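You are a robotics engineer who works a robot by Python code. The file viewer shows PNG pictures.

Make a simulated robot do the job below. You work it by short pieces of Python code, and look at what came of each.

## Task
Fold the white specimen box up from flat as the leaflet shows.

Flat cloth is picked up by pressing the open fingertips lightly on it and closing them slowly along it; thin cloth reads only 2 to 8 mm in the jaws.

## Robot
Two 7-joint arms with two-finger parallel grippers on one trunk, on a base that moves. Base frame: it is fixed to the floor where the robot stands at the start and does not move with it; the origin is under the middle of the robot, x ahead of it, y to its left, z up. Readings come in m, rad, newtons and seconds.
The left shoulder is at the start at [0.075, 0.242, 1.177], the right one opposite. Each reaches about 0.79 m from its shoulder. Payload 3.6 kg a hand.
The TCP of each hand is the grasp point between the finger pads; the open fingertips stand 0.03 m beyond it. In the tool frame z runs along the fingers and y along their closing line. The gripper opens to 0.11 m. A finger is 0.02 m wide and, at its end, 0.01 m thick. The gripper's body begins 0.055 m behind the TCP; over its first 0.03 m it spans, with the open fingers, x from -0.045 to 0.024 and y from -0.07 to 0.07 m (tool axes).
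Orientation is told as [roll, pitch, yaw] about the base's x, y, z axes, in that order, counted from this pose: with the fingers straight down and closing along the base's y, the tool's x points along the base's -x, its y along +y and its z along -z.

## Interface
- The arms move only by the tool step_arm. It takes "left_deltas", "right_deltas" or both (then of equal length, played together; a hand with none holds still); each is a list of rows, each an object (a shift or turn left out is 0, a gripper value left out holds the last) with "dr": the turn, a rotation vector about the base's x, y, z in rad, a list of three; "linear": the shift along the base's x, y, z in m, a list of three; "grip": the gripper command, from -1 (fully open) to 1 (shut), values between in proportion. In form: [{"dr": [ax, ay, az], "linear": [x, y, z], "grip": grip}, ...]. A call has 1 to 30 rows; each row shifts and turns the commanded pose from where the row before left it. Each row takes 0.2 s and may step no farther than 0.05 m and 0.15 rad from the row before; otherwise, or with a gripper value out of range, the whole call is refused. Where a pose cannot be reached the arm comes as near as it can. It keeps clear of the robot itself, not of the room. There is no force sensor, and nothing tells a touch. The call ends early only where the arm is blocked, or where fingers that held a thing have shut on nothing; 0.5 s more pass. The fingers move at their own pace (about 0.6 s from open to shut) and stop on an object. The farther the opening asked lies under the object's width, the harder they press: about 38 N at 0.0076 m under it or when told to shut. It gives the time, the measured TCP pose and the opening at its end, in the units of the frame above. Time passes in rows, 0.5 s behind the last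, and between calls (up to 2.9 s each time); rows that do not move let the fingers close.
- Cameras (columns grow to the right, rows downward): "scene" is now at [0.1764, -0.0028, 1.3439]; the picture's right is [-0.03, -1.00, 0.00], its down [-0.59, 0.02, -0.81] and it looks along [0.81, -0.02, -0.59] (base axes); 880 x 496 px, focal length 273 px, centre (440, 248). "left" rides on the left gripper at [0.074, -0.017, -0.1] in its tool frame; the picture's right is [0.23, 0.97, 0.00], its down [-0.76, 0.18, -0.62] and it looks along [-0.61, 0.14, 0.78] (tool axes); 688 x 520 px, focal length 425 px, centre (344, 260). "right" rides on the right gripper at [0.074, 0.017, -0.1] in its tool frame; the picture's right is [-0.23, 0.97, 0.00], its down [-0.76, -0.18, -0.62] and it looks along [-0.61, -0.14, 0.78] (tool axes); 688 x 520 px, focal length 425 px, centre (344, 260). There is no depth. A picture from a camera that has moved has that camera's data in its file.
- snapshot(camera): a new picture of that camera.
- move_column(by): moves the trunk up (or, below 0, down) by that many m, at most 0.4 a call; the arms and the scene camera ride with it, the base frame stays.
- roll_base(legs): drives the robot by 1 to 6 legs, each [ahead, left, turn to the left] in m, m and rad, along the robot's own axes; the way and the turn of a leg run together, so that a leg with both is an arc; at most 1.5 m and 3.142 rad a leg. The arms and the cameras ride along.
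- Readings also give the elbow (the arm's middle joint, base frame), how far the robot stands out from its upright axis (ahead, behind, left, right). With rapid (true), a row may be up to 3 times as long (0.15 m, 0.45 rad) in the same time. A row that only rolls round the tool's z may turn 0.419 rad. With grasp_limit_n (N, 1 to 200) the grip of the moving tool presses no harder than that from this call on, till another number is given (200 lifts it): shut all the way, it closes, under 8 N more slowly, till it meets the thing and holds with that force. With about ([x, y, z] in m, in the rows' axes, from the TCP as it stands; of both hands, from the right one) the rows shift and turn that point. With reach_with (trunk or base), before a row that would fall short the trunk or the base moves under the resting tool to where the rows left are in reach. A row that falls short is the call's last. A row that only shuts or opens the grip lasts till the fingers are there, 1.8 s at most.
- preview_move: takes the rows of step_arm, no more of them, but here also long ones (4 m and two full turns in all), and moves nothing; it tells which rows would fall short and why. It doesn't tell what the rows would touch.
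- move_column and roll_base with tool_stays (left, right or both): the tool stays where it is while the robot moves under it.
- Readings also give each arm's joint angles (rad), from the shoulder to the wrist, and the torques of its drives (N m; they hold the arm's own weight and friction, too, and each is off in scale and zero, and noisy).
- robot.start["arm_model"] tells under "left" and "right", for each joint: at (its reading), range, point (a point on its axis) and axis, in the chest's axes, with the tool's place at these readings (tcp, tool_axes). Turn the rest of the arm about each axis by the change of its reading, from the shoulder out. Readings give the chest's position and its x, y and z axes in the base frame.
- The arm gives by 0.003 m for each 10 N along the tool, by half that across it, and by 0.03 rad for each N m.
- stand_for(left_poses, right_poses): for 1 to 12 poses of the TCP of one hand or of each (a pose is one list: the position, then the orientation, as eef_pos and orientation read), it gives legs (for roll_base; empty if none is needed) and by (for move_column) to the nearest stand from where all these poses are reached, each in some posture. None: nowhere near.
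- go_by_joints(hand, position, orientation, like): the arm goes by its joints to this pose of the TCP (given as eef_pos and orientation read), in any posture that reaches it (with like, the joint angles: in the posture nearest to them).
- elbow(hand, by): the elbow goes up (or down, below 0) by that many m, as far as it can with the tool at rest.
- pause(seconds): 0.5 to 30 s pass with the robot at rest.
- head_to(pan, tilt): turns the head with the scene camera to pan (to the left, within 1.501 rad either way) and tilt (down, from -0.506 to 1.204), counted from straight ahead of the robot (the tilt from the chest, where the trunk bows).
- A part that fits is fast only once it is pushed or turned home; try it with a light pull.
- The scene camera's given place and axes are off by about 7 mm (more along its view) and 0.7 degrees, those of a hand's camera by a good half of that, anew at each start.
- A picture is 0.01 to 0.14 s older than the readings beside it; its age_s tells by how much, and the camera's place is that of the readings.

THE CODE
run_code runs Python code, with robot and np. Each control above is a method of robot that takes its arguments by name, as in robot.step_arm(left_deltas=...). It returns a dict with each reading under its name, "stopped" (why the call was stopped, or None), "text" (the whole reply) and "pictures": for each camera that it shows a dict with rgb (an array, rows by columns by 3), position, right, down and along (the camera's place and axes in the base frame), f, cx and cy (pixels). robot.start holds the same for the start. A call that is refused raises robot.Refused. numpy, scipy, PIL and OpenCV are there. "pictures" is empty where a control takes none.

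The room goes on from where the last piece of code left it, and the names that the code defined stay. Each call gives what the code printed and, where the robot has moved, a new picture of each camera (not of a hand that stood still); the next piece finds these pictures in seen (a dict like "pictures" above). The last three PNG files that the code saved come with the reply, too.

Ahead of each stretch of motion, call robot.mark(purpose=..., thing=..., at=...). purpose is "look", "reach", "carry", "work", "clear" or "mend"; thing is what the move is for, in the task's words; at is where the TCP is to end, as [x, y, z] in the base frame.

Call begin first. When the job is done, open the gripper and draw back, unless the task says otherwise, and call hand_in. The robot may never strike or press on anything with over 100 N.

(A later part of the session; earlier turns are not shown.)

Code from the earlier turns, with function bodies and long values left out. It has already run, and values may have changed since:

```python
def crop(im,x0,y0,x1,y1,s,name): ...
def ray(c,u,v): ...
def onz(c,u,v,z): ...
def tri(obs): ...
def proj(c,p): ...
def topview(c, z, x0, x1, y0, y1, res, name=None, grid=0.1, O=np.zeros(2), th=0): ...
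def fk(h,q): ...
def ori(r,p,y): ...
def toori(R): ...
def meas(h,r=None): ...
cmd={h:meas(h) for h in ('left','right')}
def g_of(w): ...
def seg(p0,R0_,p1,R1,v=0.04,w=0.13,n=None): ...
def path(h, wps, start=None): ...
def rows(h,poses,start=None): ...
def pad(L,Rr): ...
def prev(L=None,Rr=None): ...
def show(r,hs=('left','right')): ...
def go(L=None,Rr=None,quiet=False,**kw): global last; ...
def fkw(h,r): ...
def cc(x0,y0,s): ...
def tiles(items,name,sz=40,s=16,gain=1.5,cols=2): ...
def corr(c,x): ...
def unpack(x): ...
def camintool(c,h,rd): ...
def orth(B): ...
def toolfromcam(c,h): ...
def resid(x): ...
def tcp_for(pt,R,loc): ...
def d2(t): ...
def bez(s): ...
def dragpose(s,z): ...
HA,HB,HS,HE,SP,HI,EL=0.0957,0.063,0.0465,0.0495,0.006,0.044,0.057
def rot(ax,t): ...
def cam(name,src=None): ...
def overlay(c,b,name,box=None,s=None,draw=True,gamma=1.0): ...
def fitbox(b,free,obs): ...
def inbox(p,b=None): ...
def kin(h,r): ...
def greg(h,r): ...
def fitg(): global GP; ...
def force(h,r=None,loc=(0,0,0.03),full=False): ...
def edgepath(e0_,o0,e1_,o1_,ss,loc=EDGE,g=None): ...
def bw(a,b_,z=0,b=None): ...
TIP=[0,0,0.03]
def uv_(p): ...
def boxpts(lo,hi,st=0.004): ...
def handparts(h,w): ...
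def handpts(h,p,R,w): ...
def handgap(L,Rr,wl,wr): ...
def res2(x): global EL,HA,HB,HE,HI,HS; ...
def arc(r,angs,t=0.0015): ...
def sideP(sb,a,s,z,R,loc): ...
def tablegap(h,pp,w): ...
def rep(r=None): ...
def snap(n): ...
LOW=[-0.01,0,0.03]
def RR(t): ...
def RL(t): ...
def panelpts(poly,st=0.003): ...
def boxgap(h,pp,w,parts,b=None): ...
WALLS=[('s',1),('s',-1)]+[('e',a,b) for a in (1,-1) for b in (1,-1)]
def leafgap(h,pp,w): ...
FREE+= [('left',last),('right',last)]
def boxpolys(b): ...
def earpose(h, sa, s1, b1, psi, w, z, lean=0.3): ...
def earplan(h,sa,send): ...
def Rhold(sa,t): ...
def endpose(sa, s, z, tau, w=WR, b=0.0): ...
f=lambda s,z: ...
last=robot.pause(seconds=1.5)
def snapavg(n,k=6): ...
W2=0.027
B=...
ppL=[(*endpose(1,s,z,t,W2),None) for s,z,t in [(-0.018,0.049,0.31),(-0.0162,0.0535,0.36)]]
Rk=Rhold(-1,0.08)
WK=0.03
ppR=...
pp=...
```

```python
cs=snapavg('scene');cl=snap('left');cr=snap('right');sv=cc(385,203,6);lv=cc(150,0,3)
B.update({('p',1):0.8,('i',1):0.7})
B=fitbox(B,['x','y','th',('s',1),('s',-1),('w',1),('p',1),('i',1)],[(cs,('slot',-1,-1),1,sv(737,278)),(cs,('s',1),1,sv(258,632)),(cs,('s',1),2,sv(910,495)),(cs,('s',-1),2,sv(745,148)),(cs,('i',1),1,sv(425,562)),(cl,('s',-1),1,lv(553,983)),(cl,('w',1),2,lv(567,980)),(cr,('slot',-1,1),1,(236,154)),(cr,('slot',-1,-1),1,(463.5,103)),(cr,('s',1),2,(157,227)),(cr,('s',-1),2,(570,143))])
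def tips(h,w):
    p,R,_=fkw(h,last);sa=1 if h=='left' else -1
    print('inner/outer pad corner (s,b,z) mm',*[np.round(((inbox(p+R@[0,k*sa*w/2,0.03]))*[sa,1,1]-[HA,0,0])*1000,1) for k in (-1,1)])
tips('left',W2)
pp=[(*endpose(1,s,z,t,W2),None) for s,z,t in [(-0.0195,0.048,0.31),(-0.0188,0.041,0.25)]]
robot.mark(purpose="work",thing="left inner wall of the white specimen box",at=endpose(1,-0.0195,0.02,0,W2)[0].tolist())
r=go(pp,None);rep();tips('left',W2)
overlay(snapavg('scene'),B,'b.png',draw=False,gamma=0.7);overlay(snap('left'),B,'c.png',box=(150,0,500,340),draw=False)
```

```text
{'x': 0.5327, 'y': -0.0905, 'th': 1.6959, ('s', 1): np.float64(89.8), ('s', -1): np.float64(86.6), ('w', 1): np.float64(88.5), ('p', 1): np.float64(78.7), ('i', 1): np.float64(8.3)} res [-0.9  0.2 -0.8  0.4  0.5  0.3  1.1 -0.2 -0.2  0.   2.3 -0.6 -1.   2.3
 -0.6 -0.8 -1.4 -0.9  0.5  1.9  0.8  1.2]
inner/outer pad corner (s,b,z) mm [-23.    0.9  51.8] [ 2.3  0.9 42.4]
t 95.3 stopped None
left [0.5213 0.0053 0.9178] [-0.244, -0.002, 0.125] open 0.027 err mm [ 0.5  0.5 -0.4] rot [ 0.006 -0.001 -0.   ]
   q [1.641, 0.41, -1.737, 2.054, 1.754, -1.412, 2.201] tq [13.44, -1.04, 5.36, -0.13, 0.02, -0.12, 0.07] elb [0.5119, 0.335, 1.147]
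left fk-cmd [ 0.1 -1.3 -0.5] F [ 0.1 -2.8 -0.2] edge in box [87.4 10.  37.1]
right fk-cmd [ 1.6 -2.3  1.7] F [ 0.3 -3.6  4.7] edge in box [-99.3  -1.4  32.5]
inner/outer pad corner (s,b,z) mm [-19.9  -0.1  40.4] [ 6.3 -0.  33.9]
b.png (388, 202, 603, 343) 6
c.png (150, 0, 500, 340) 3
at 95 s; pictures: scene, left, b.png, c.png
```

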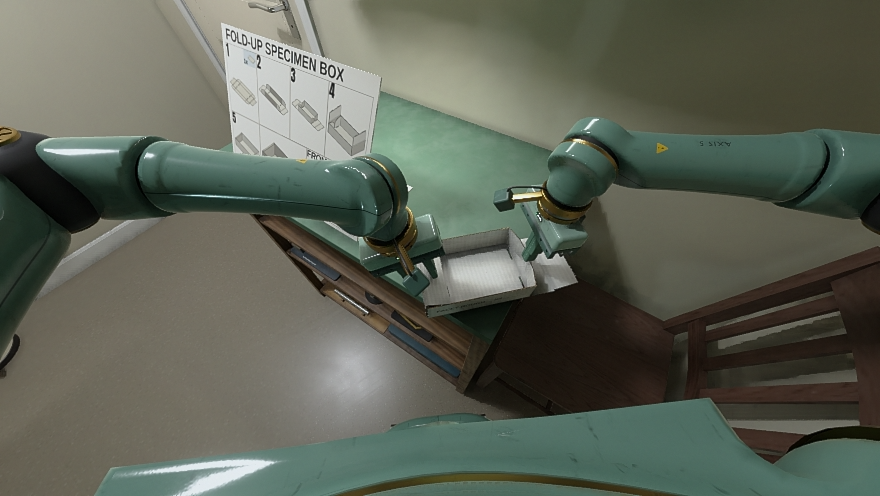

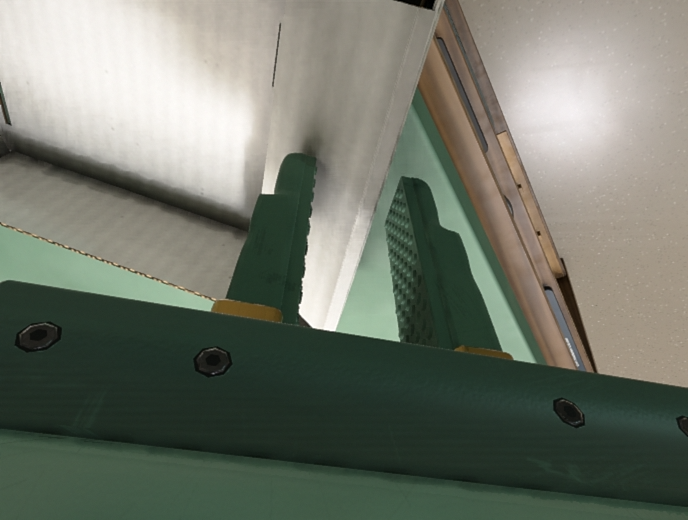

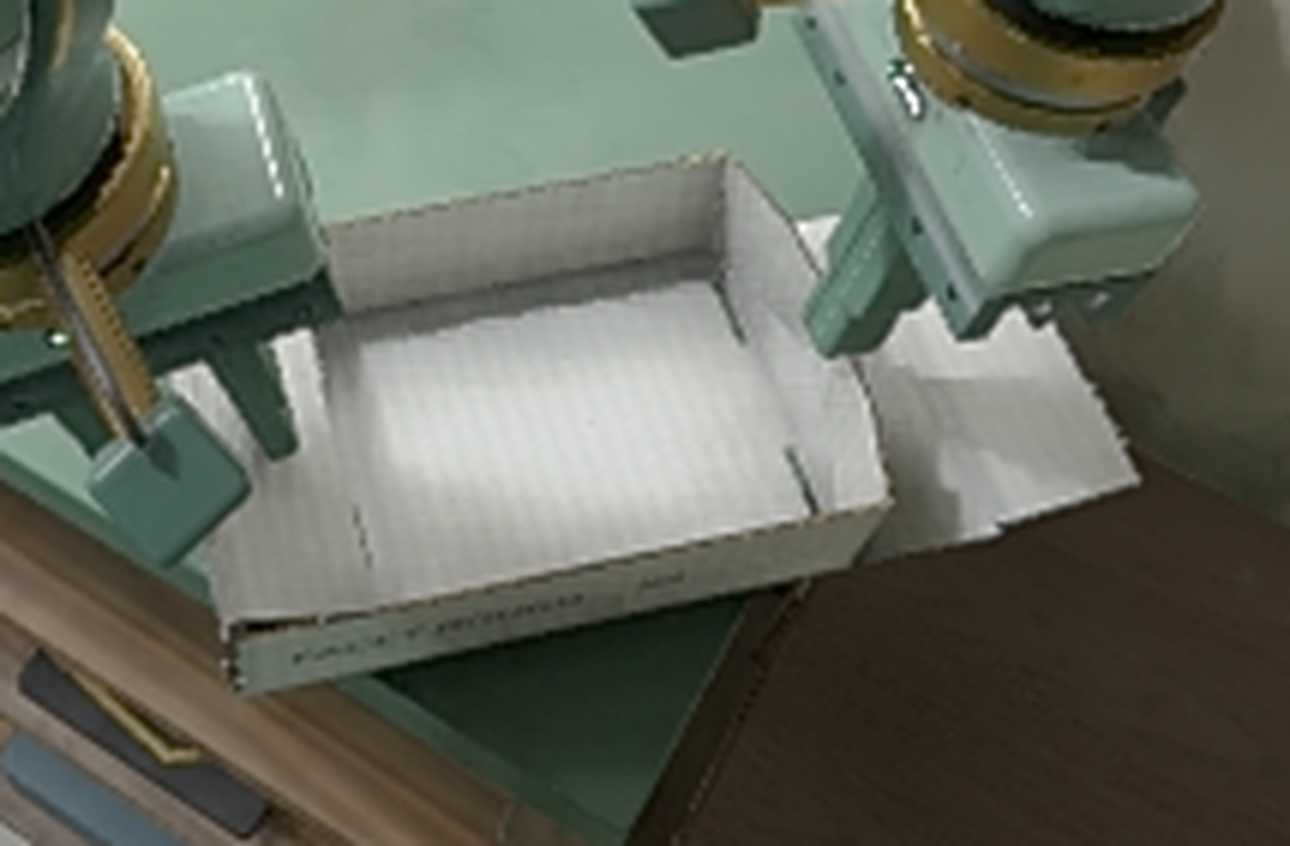

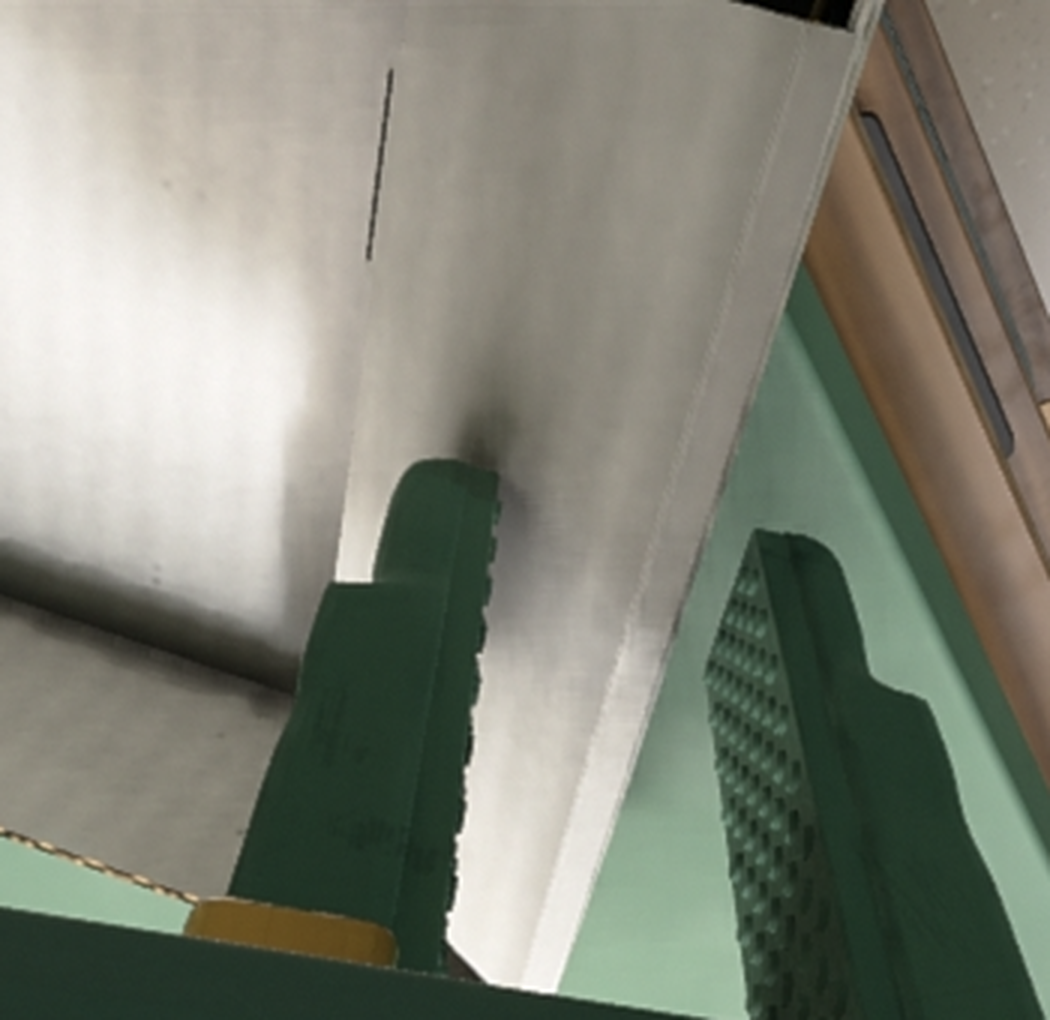

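```python
pp=[(*endpose(1,s,z,t,w),g) for s,z,t,w,g in [(-0.0195,0.033,0.17,W2,None),(-0.0205,0.026,0.08,W2,None),(-0.017,0.02,0,0.022,g_of(0.022)),(-0.012,0.016,0,0.016,g_of(0.016))]]
print(handgap(pp,None,W2,0))
r=go(pp,None);rep();tips('left',last['left_opening'])
overlay(snapavg('scene'),B,'b.png',draw=False,gamma=0.7);overlay(snap('left'),B,'c.png',box=(150,0,500,340),draw=False)
```

```text
[58 46 40 44]
t 96.8 stopped None
left [ 0.52   -0.0005  0.8975] [0.005, 0.001, 0.126] open 0.0152 err mm [-1.5  0.4 -0. ] rot [0.005 0.002 0.001]
   q [1.712, 0.215, -1.848, 1.894, 1.93, -1.566, 2.279] tq [13.28, -1.04, 6.01, 0.21, 0.11, 0.05, 0.01] elb [0.5242, 0.2769, 1.1649]
left fk-cmd [-0.2 -1.  -0.2] F [ 0.6 -0.7 -1.3] edge in box [89.5 10.3 15.8]
right fk-cmd [ 1.5 -2.   0.9] F [ 1.2 -2.5  2.5] edge in box [-98.9  -1.3  31.7]
inner/outer pad corner (s,b,z) mm [-12.4   0.3  15.8] [ 2.8  0.3 15.9]
b.png (388, 202, 603, 343) 6
c.png (150, 0, 500, 340) 3
at 97 s; pictures: scene, left, b.png, c.png
```

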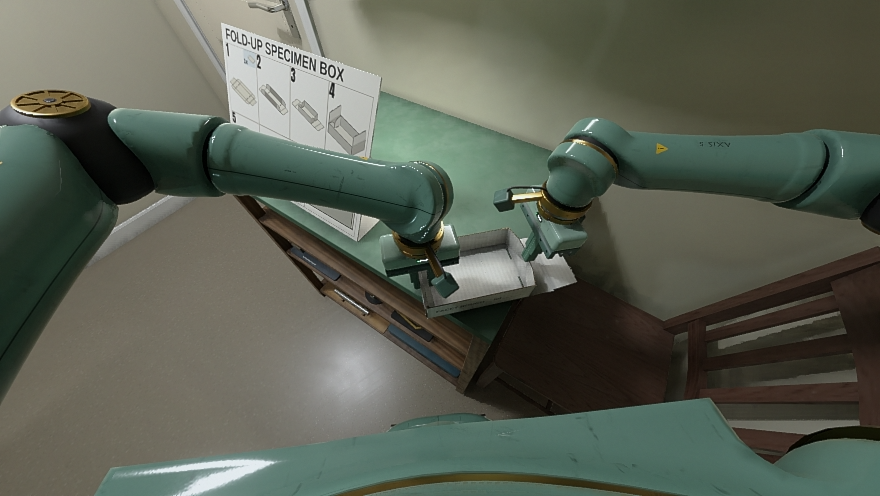

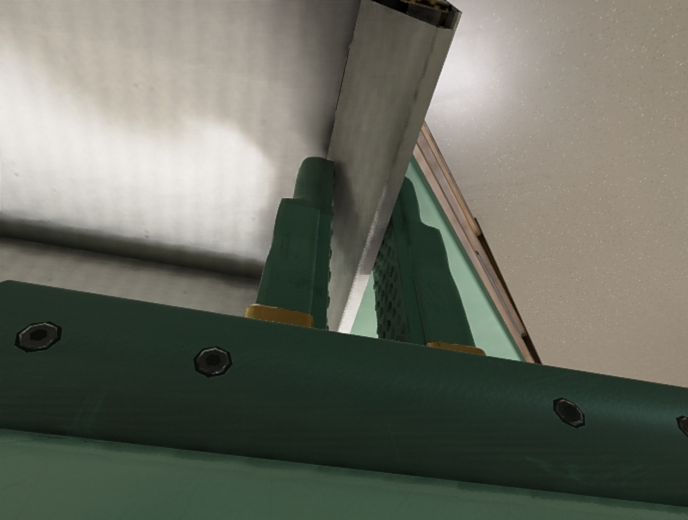

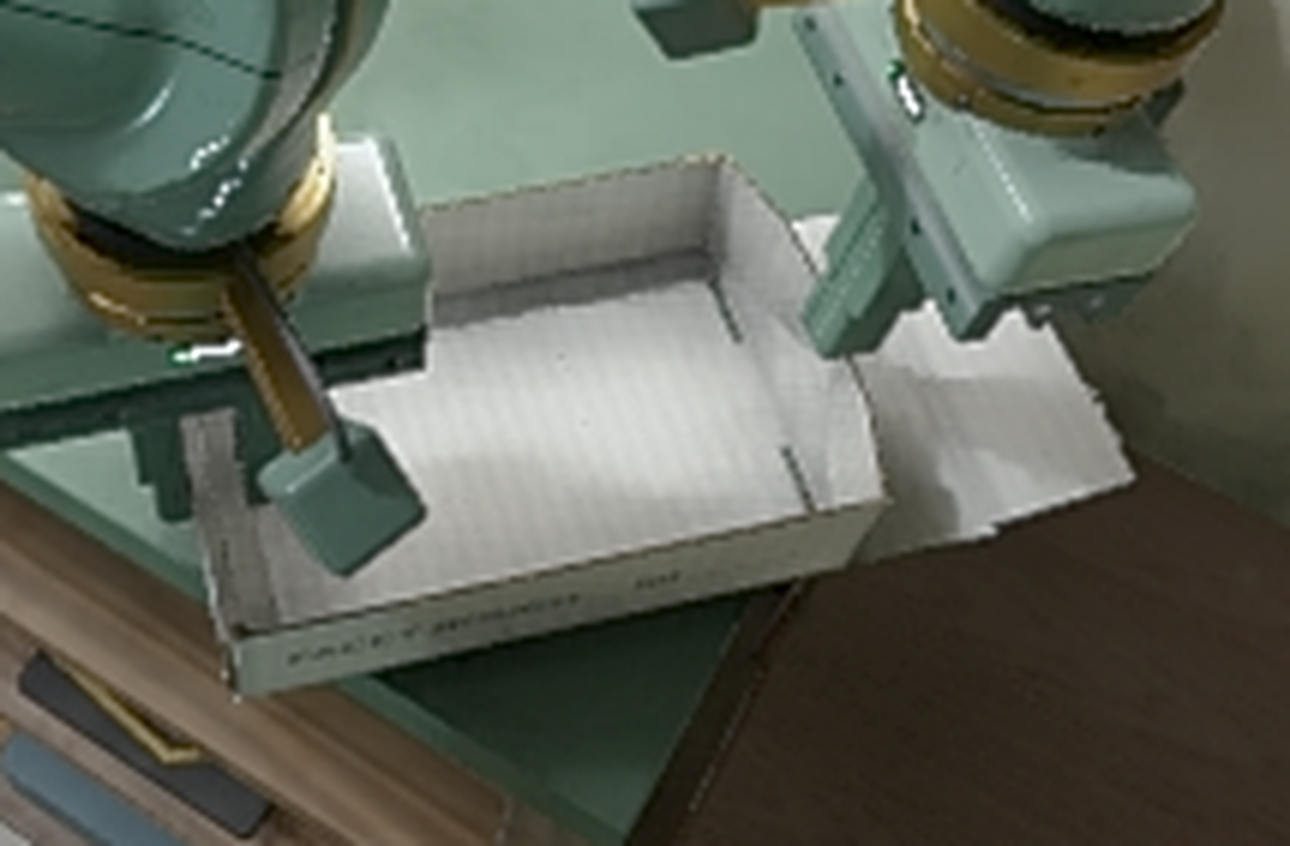

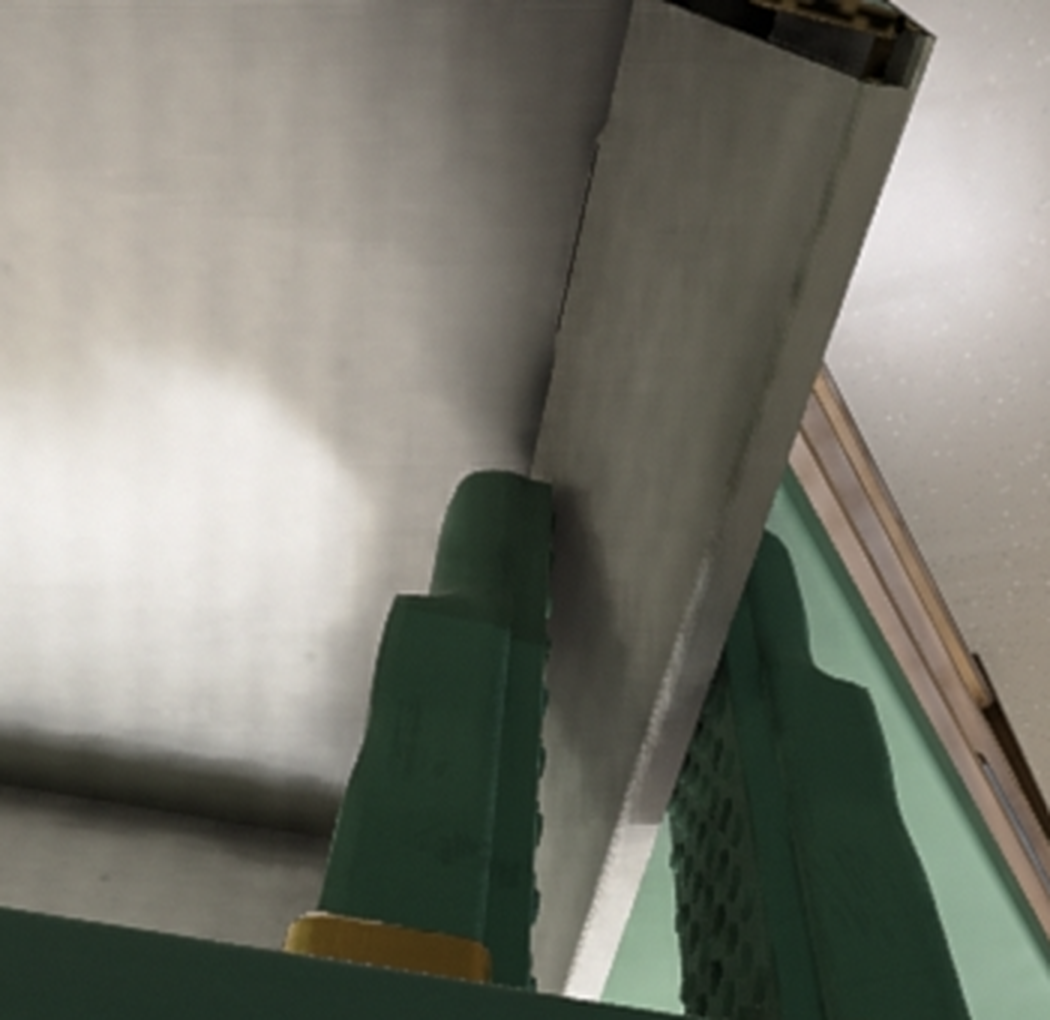

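```python
pp=[(*endpose(1,-0.0055,0.015,0,0.008),1.0),(*endpose(1,-0.0055,0.015,0,0.008),1.0)]
r=go(pp,[(cmd['right'][0]+[0,0,-0.001],Rk,None)],grasp_limit_n=25);rep();tips('left',last['left_opening']);print(r['text'][-200:])
overlay(snapavg('scene'),B,'b.png',draw=False,gamma=0.7);overlay(snapavg('left'),B,'c.png',box=(250,0,500,260),s=4,draw=False,gamma=0.6)
```

```text
t 97.5 stopped None
left [0.5227 0.0024 0.8959] [0.007, 0.0, 0.127] open 0.0055 err mm [ 1.5  0.8 -0.6] rot [0.007 0.001 0.002]
   q [1.71, 0.225, -1.852, 1.901, 1.927, -1.564, 2.276] tq [14.41, -1.06, 6.25, 0.19, 0.0, 0.22, 0.06] elb [0.5229, 0.2789, 1.165]
right [ 0.5474 -0.199   0.9119] [0.004, 0.076, -1.448] open 0.0001 err mm [ 1.1 -0.3  1.5] rot [-0.003 -0.004 -0.003]
   q [1.567, 0.911, -1.646, 2.133, -2.229, 1.656, -0.956] tq [10.25, -0.51, 4.37, 0.83, 0.15, -0.25, -0.01] elb [0.4282, -0.4725, 1.1397]
left fk-cmd [-0.5  0.4 -0.6] F [ 0.2  0.5 -1.4] edge in box [93.4 10.5 14.4]
right fk-cmd [ 1.6 -1.2  2.1] F [ 1.8 -3.   4.6] edge in box [-98.2  -1.5  31.9]
inner/outer pad corner (s,b,z) mm [-3.6  0.5 14.3] [ 1.9  0.5 14.4]
ds out: [0.466, 0.288, 0.345, 0.535]
chest position: [0.1968, -0.0061, 1.1794]
chest axes: [[0.9881, 0.0047, -0.1537], [-0.0047, 1.0, 0.0002], [0.1537, 0.0005, 0.9881]]
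head pan, tilt: [-0.098, 0.977]
b.png (388, 202, 603, 343) 6
c.png (250, 0, 500, 260) 4
at 98 s; pictures: scene, left, b.png, c.png
```

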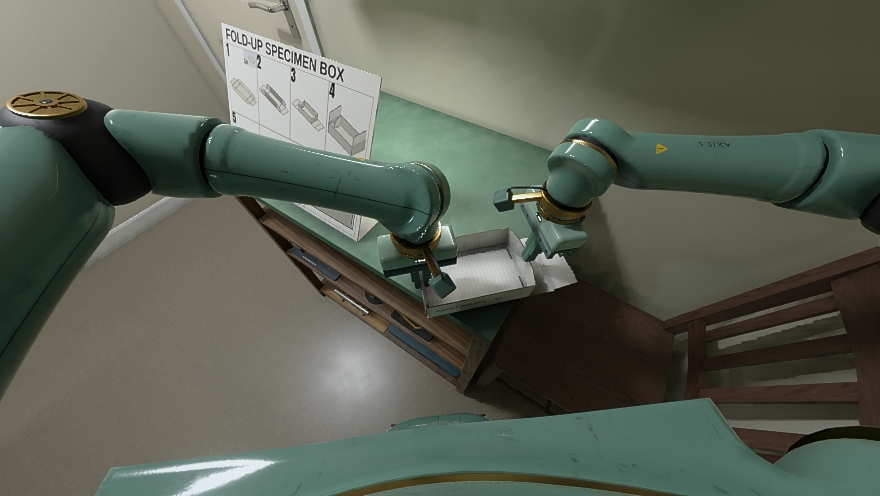

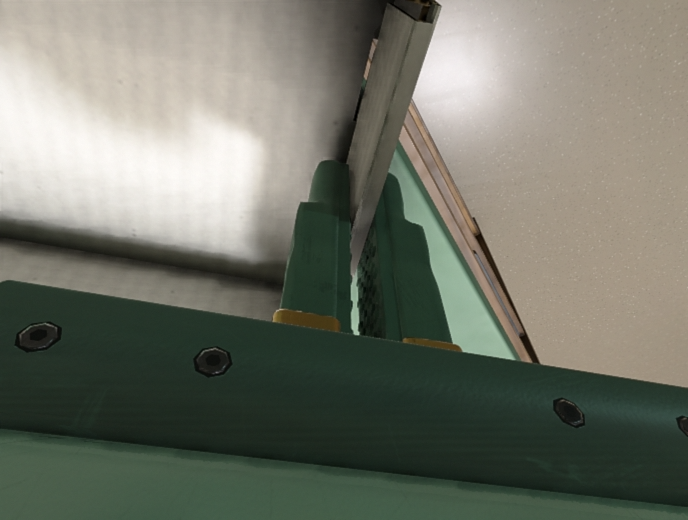

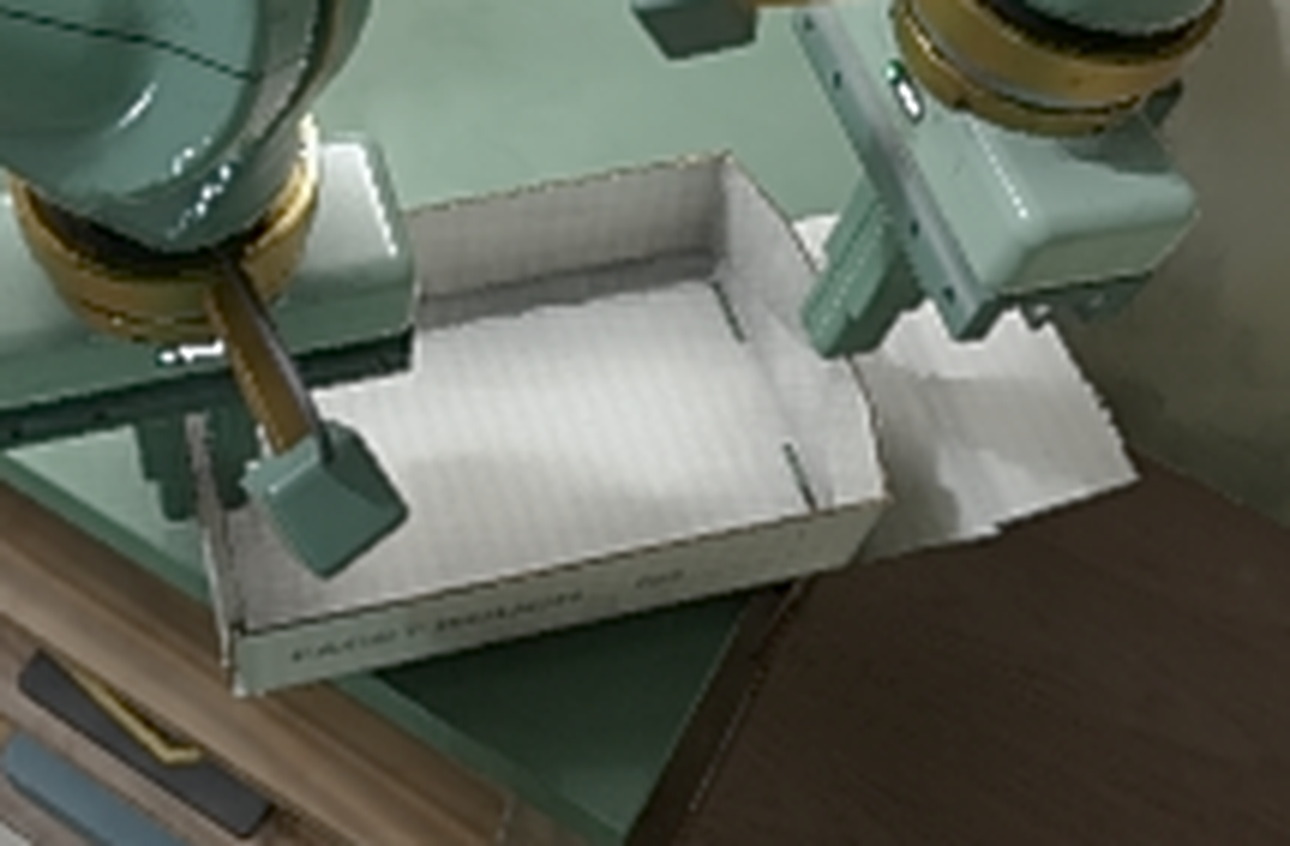

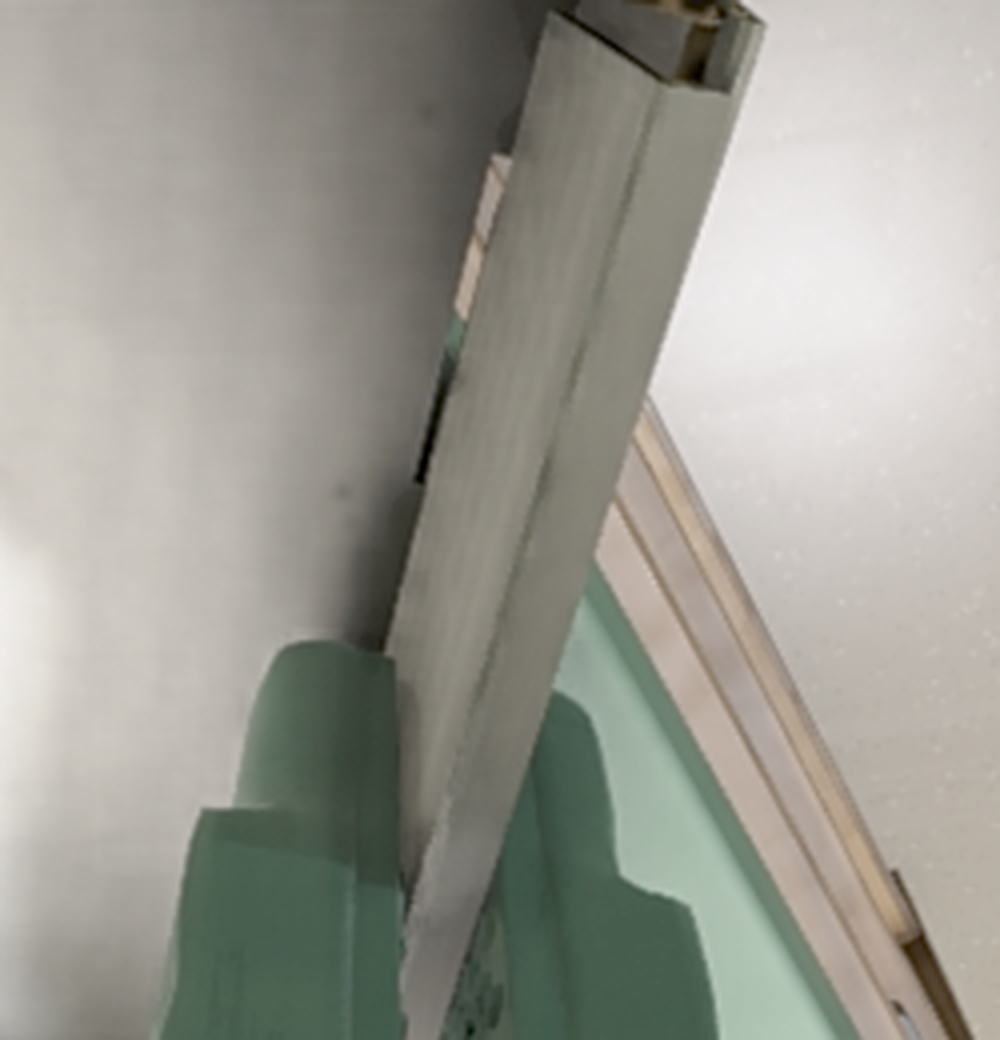

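```python
print([k for k in last.keys()])
p0,R0_=cmd['left']
r=go([(p0+[0,0,-0.003],R0_,None),(p0+[0,0,-0.006],R0_,None)],None);rep();tips('left',last['left_opening']);print(r['text'])
overlay(snapavg('left'),B,'c.png',box=(250,0,500,260),s=4,draw=False,gamma=0.6)
```

```text
['stopped', 'text', 't', 'left_eef_pos', 'left_orientation', 'left_opening', 'left_joint angles', 'left_joint torques', 'left_elbow', 'right_eef_pos', 'right_orientation', 'right_opening', 'right_joint angles', 'right_joint torques', 'right_elbow', "left joints allow a turn about the tool's z of", "right joints allow a turn about the tool's z of", 'trunk travel left (down, up)', 'robot x, y, heading', 'stands out', 'chest position', 'chest axes', 'head pan, tilt', 'pictures']
t 98.1 stopped None
left [0.5227 0.0025 0.8958] [0.004, 0.001, 0.127] open 0.0056 err mm [1.5 0.9 5.3] rot [0.004 0.001 0.002]
   q [1.709, 0.225, -1.852, 1.897, 1.923, -1.562, 2.271] tq [8.01, -0.96, 0.63, -0.7, -0.45, 0.02, 0.08] elb [0.5229, 0.2789, 1.165]
left fk-cmd [-0.3  1.3  5. ] F [-1.9  0.6 18.6] edge in box [94.3 10.1 14. ]
right fk-cmd [ 0.7 -0.4  1.2] F [ 3.2 -2.6  4.4] edge in box [-97.3  -0.8  30.9]
inner/outer pad corner (s,b,z) mm [-2.8  0.1 14. ] [ 2.8  0.1 14. ]
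t: 98.1
left_eef_pos: [0.5227, 0.0025, 0.8958]
left_orientation: [0.004, 0.001, 0.127]
left_opening: 0.0056
left_joint angles: [1.709, 0.225, -1.852, 1.897, 1.923, -1.562, 2.271]
left_joint torques: [8.01, -0.96, 0.63, -0.7, -0.45, 0.02, 0.08]
left_elbow: [0.5229, 0.2789, 1.165]
right_eef_pos: [0.5472, -0.1989, 0.9119]
right_orientation: [0.006, 0.077, -1.449]
right_opening: 0.0001
right_joint angles: [1.566, 0.911, -1.648, 2.131, -2.231, 1.653, -0.956]
right_joint torques: [9.45, -1.01, 4.19, 1.07, 0.41, 0.0, 0.02]
right_elbow: [0.4282, -0.4725, 1.1397]
left joints allow a turn about the tool's z of: [5.76, -1.396]
trunk travel left (down, up): [-0.294, 0.469]
robot x, y, heading: [0.1392, -0.0045, 0.011]
stands out: [0.465, 0.288, 0.345, 0.534]
chest position: [0.195, -0.0049, 1.1791]
chest axes: [[0.9883, 0.0049, -0.1527], [-0.0049, 1.0, 0.0001], [0.1527, 0.0007, 0.9883]]
head pan, tilt: [-0.098, 0.977]
c.png (250, 0, 500, 260) 4
at 98 s; pictures: scene, c.png
```

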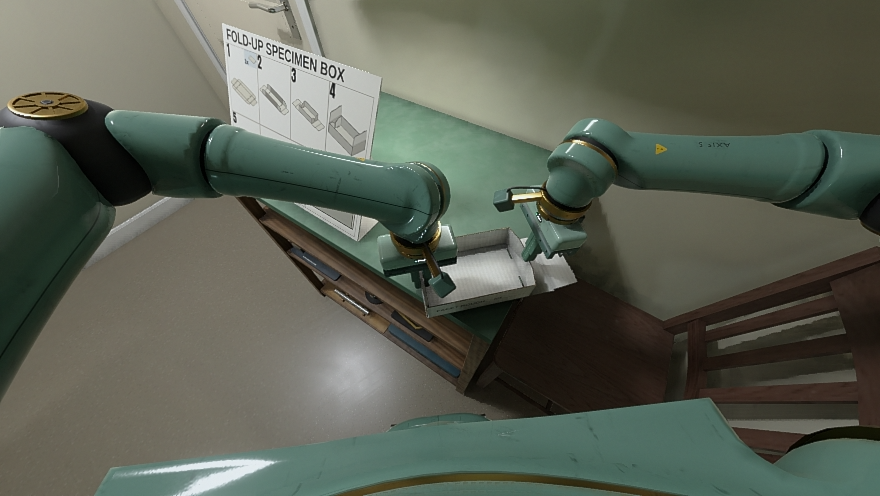

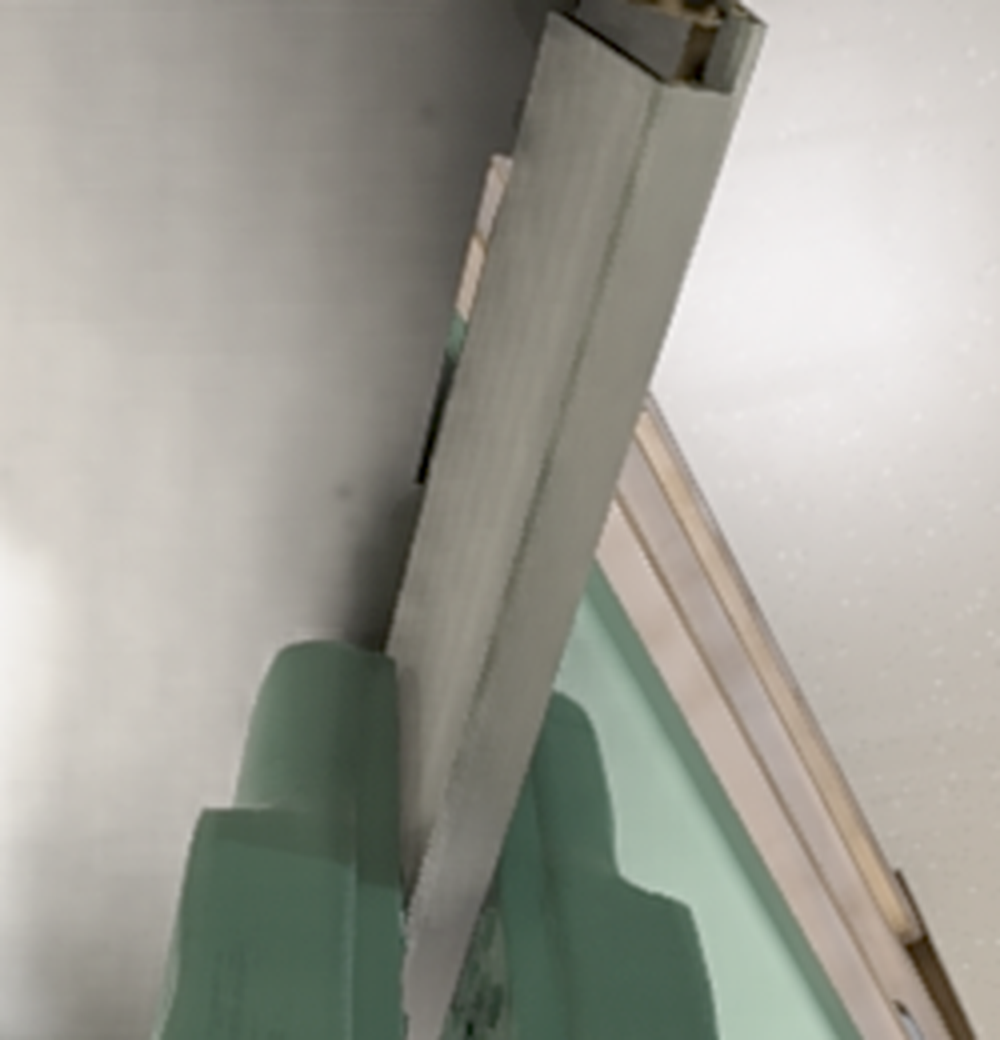

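```python
robot.mark(purpose="clear",thing="left end wall of the white specimen box",at=p0.tolist())
r=go([(p0+[0,0,-0.003],R0_,g_of(0.022)),(p0+[0,0,0.0],R0_,None)],None);rep();tips('left',last['left_opening'])
overlay(snapavg('left'),B,'c.png',box=(250,0,500,340),s=3,draw=False,gamma=0.6);overlay(snapavg('scene'),B,'b.png',draw=False,gamma=0.7)
```

```text
t 98.8 stopped None
left [0.5204 0.004  0.8929] [0.004, 0.001, 0.127] open 0.0226 err mm [-0.8  2.4 -3.6] rot [0.004 0.001 0.002]
   q [1.707, 0.229, -1.854, 1.904, 1.916, -1.559, 2.274] tq [14.11, -0.9, 6.14, 0.21, 0.08, 0.02, 0.05] elb [0.526, 0.2817, 1.1641]
left fk-cmd [ 0.4  2.2 -1.5] F [ 0.4 -0.9 -2.2] edge in box [95.   9.3 13.5]
right fk-cmd [ 1.2 -0.8 -0.2] F [ 1.2 -0.5 -2.5] edge in box [-97.6  -1.1  29.6]
inner/outer pad corner (s,b,z) mm [-10.5  -0.7  13.5] [12.1 -0.7 13.6]
c.png (250, 0, 500, 340) 3
b.png (388, 202, 603, 343) 6
at 99 s; pictures: scene, left, c.png, b.png
```

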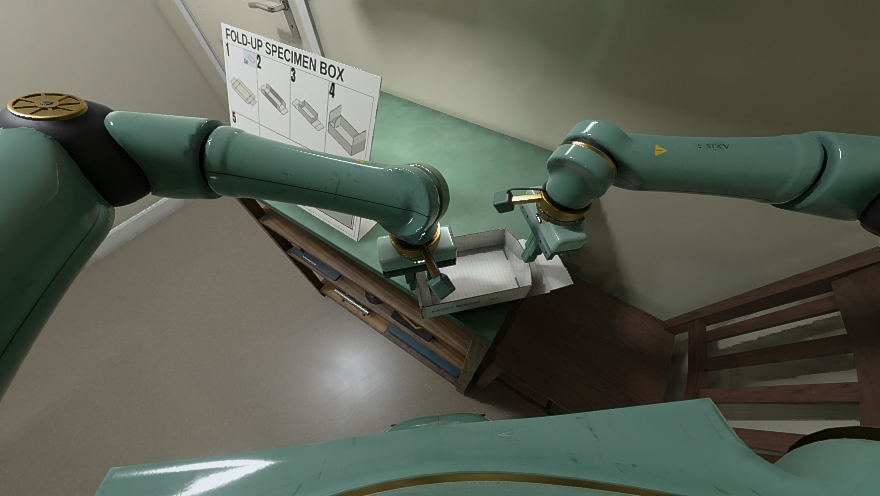

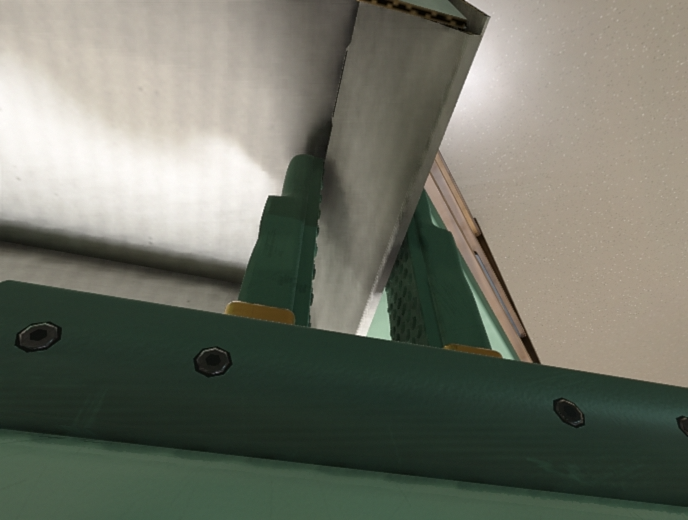

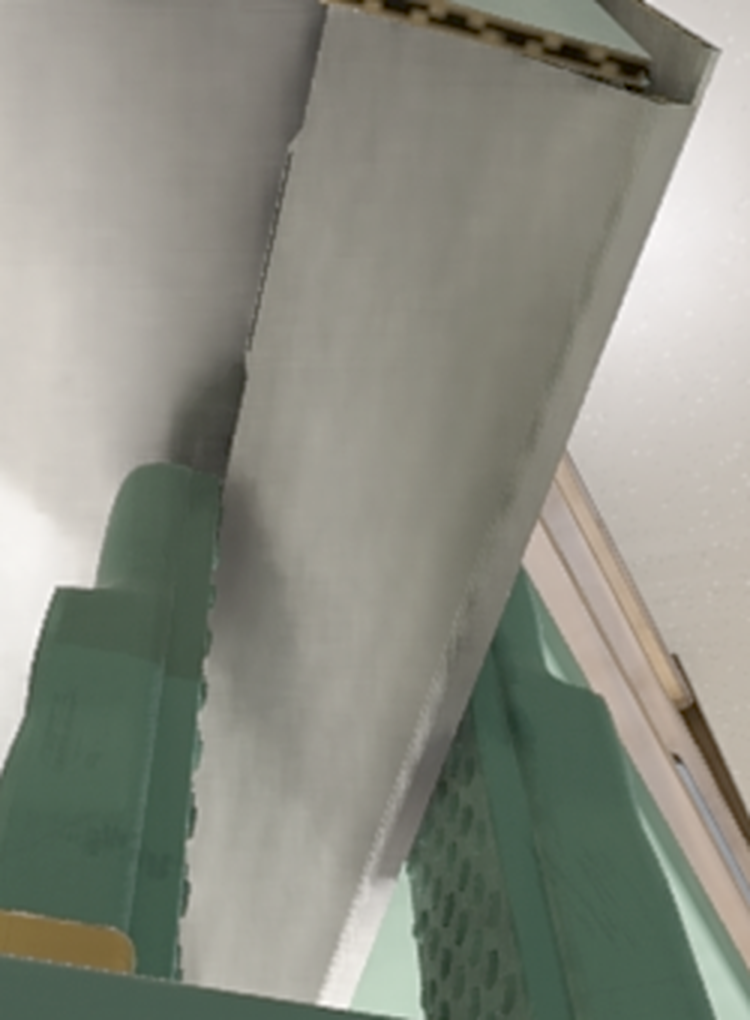

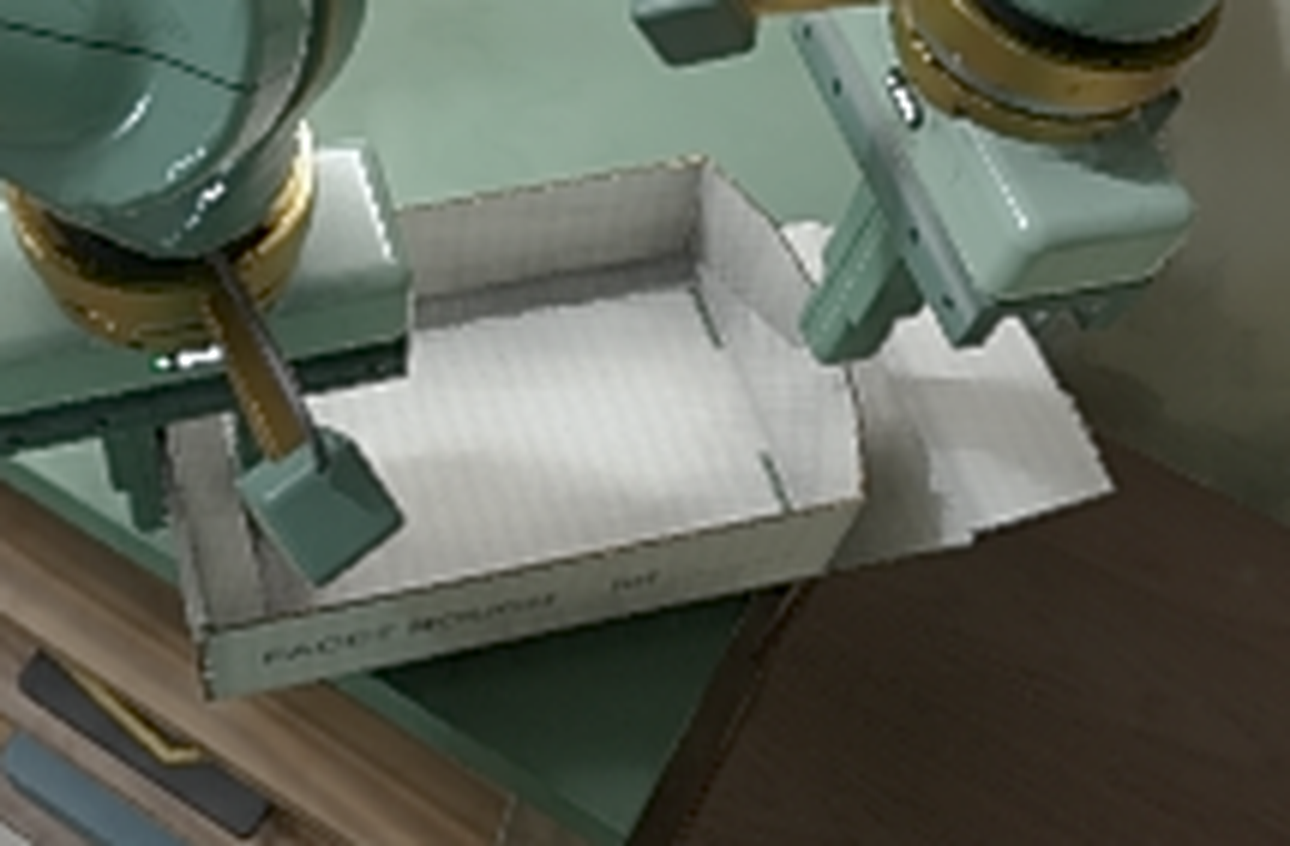

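```python
cs=snapavg('scene');cl=snap('left');cr=snap('right')
B['y']+=0.007;B['x']-=0.002
overlay(cr,B,'a.png');overlay(cs,B,'b.png',gamma=0.7)
```

```text
a.png (0, 0, 688, 400) 2
b.png (385, 203, 600, 345) 6
at 99 s; pictures: a.png, b.png
```

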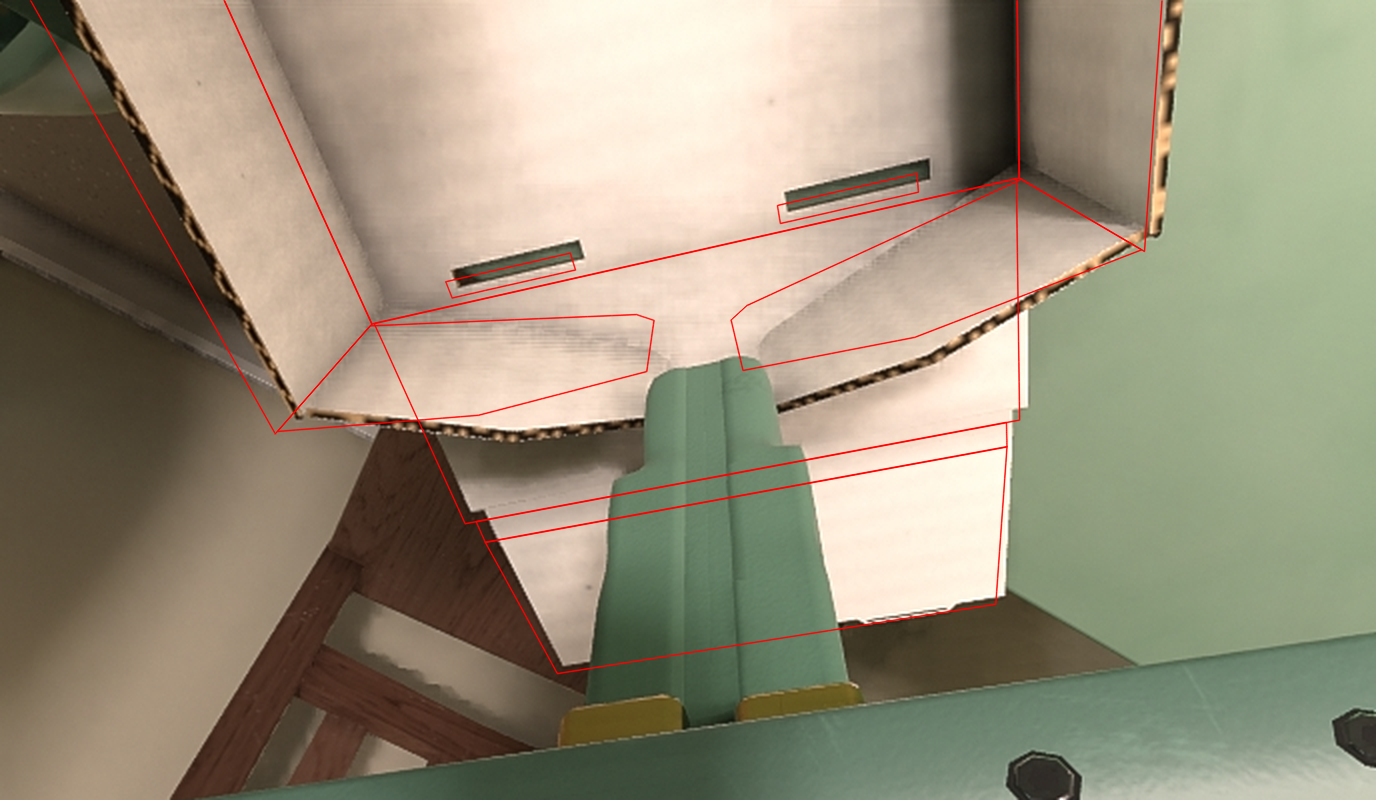

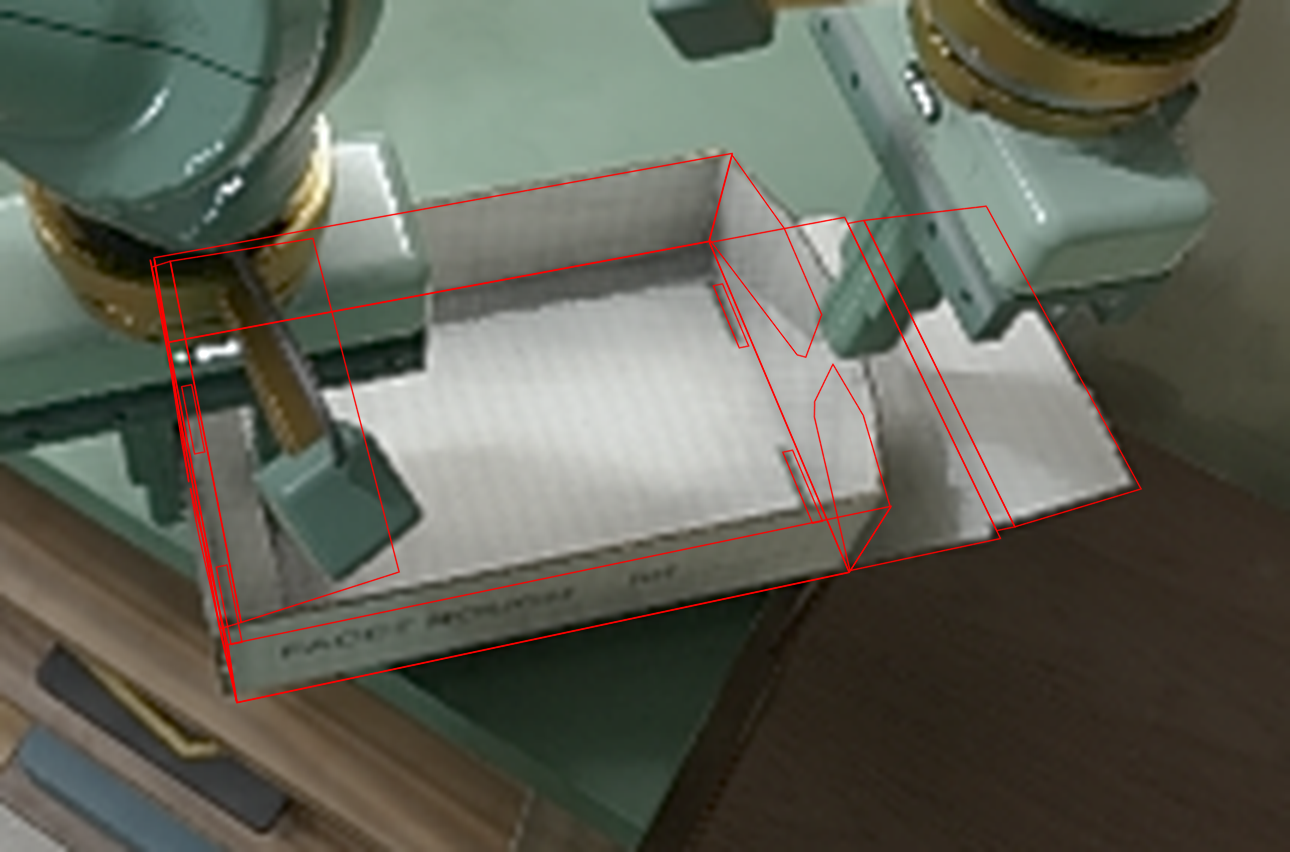

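```python
B.update(x=0.5327,y=-0.0895)
cmd['left']=(cmd['left'][0]+[0,0.0015,-0.001],cmd['left'][1])
pp=[(*endpose(1,-0.008,0.019,0,0.016),g_of(0.016)),(*endpose(1,-0.003,0.022,0,0.006),1.0),(*endpose(1,-0.003,0.022,0,0.006),1.0)]
robot.mark(purpose="work",thing="left inner wall of the white specimen box",at=endpose(1,-0.003,0.012,0,0.006)[0].tolist())
r=go(pp,None,grasp_limit_n=13);rep();tips('left',last['left_opening'])
overlay(snapavg('left'),B,'a.png',box=(330,0,470,130),s=8,draw=False,gamma=0.6)
pp=[(*endpose(1,-0.003,z,0,0.006),None) for z in (0.018,0.014,0.011,0.008)]
r=go(pp,None);rep();tips('left',last['left_opening'])
overlay(snapavg('left'),B,'b.png',box=(330,0,470,130),s=8,draw=False,gamma=0.6);overlay(snapavg('scene'),B,'c.png',draw=False,gamma=0.7)
```

```text
t 99.9 stopped None
left [0.5212 0.0048 0.9022] [0.006, 0.003, 0.127] open 0.0116 err mm [ 0.3  0.7 -1.3] rot [0.006 0.004 0.002]
   q [1.726, 0.234, -1.847, 1.913, 1.941, -1.567, 2.274] tq [13.74, -1.9, 6.36, -0.33, 0.1, 0.07, -0.01] elb [0.5246, 0.2851, 1.1681]
left fk-cmd [ 0.9  1.  -0.3] F [ 0.5 -0.5 -2.2] edge in box [95.3  9.  21.7]
right fk-cmd [ 2.  -0.7  0.5] F [ 1.3 -0.5 -2.6] edge in box [-98.7  -1.9  30.3]
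inner/outer pad corner (s,b,z) mm [-4.8 -1.  21.6] [ 6.8 -1.  21.7]
a.png (330, 0, 470, 130) 8
t 101.0 stopped None
left [0.5215 0.0045 0.8897] [0.006, 0.003, 0.126] open 0.0057 err mm [0.6 0.4 0.2] rot [0.006 0.004 0.001]
   q [1.686, 0.23, -1.845, 1.895, 1.909, -1.573, 2.272] tq [13.17, -3.32, 5.75, -0.37, -0.19, 0.61, 0.05] elb [0.5236, 0.2827, 1.1553]
left fk-cmd [1.  0.  1.8] F [-0.4  3.4  3.4] edge in box [94.3  9.   9.9]
right fk-cmd [ 2.1 -1.3  1.1] F [ 2.3 -2.6  0. ] edge in box [-99.3  -1.8  30.8]
inner/outer pad corner (s,b,z) mm [-2.8 -1.   9.8] [ 2.9 -1.   9.9]
b.png (330, 0, 470, 130) 8
c.png (388, 202, 602, 343) 6
at 101 s; pictures: scene, left, a.png, b.png, c.png
```

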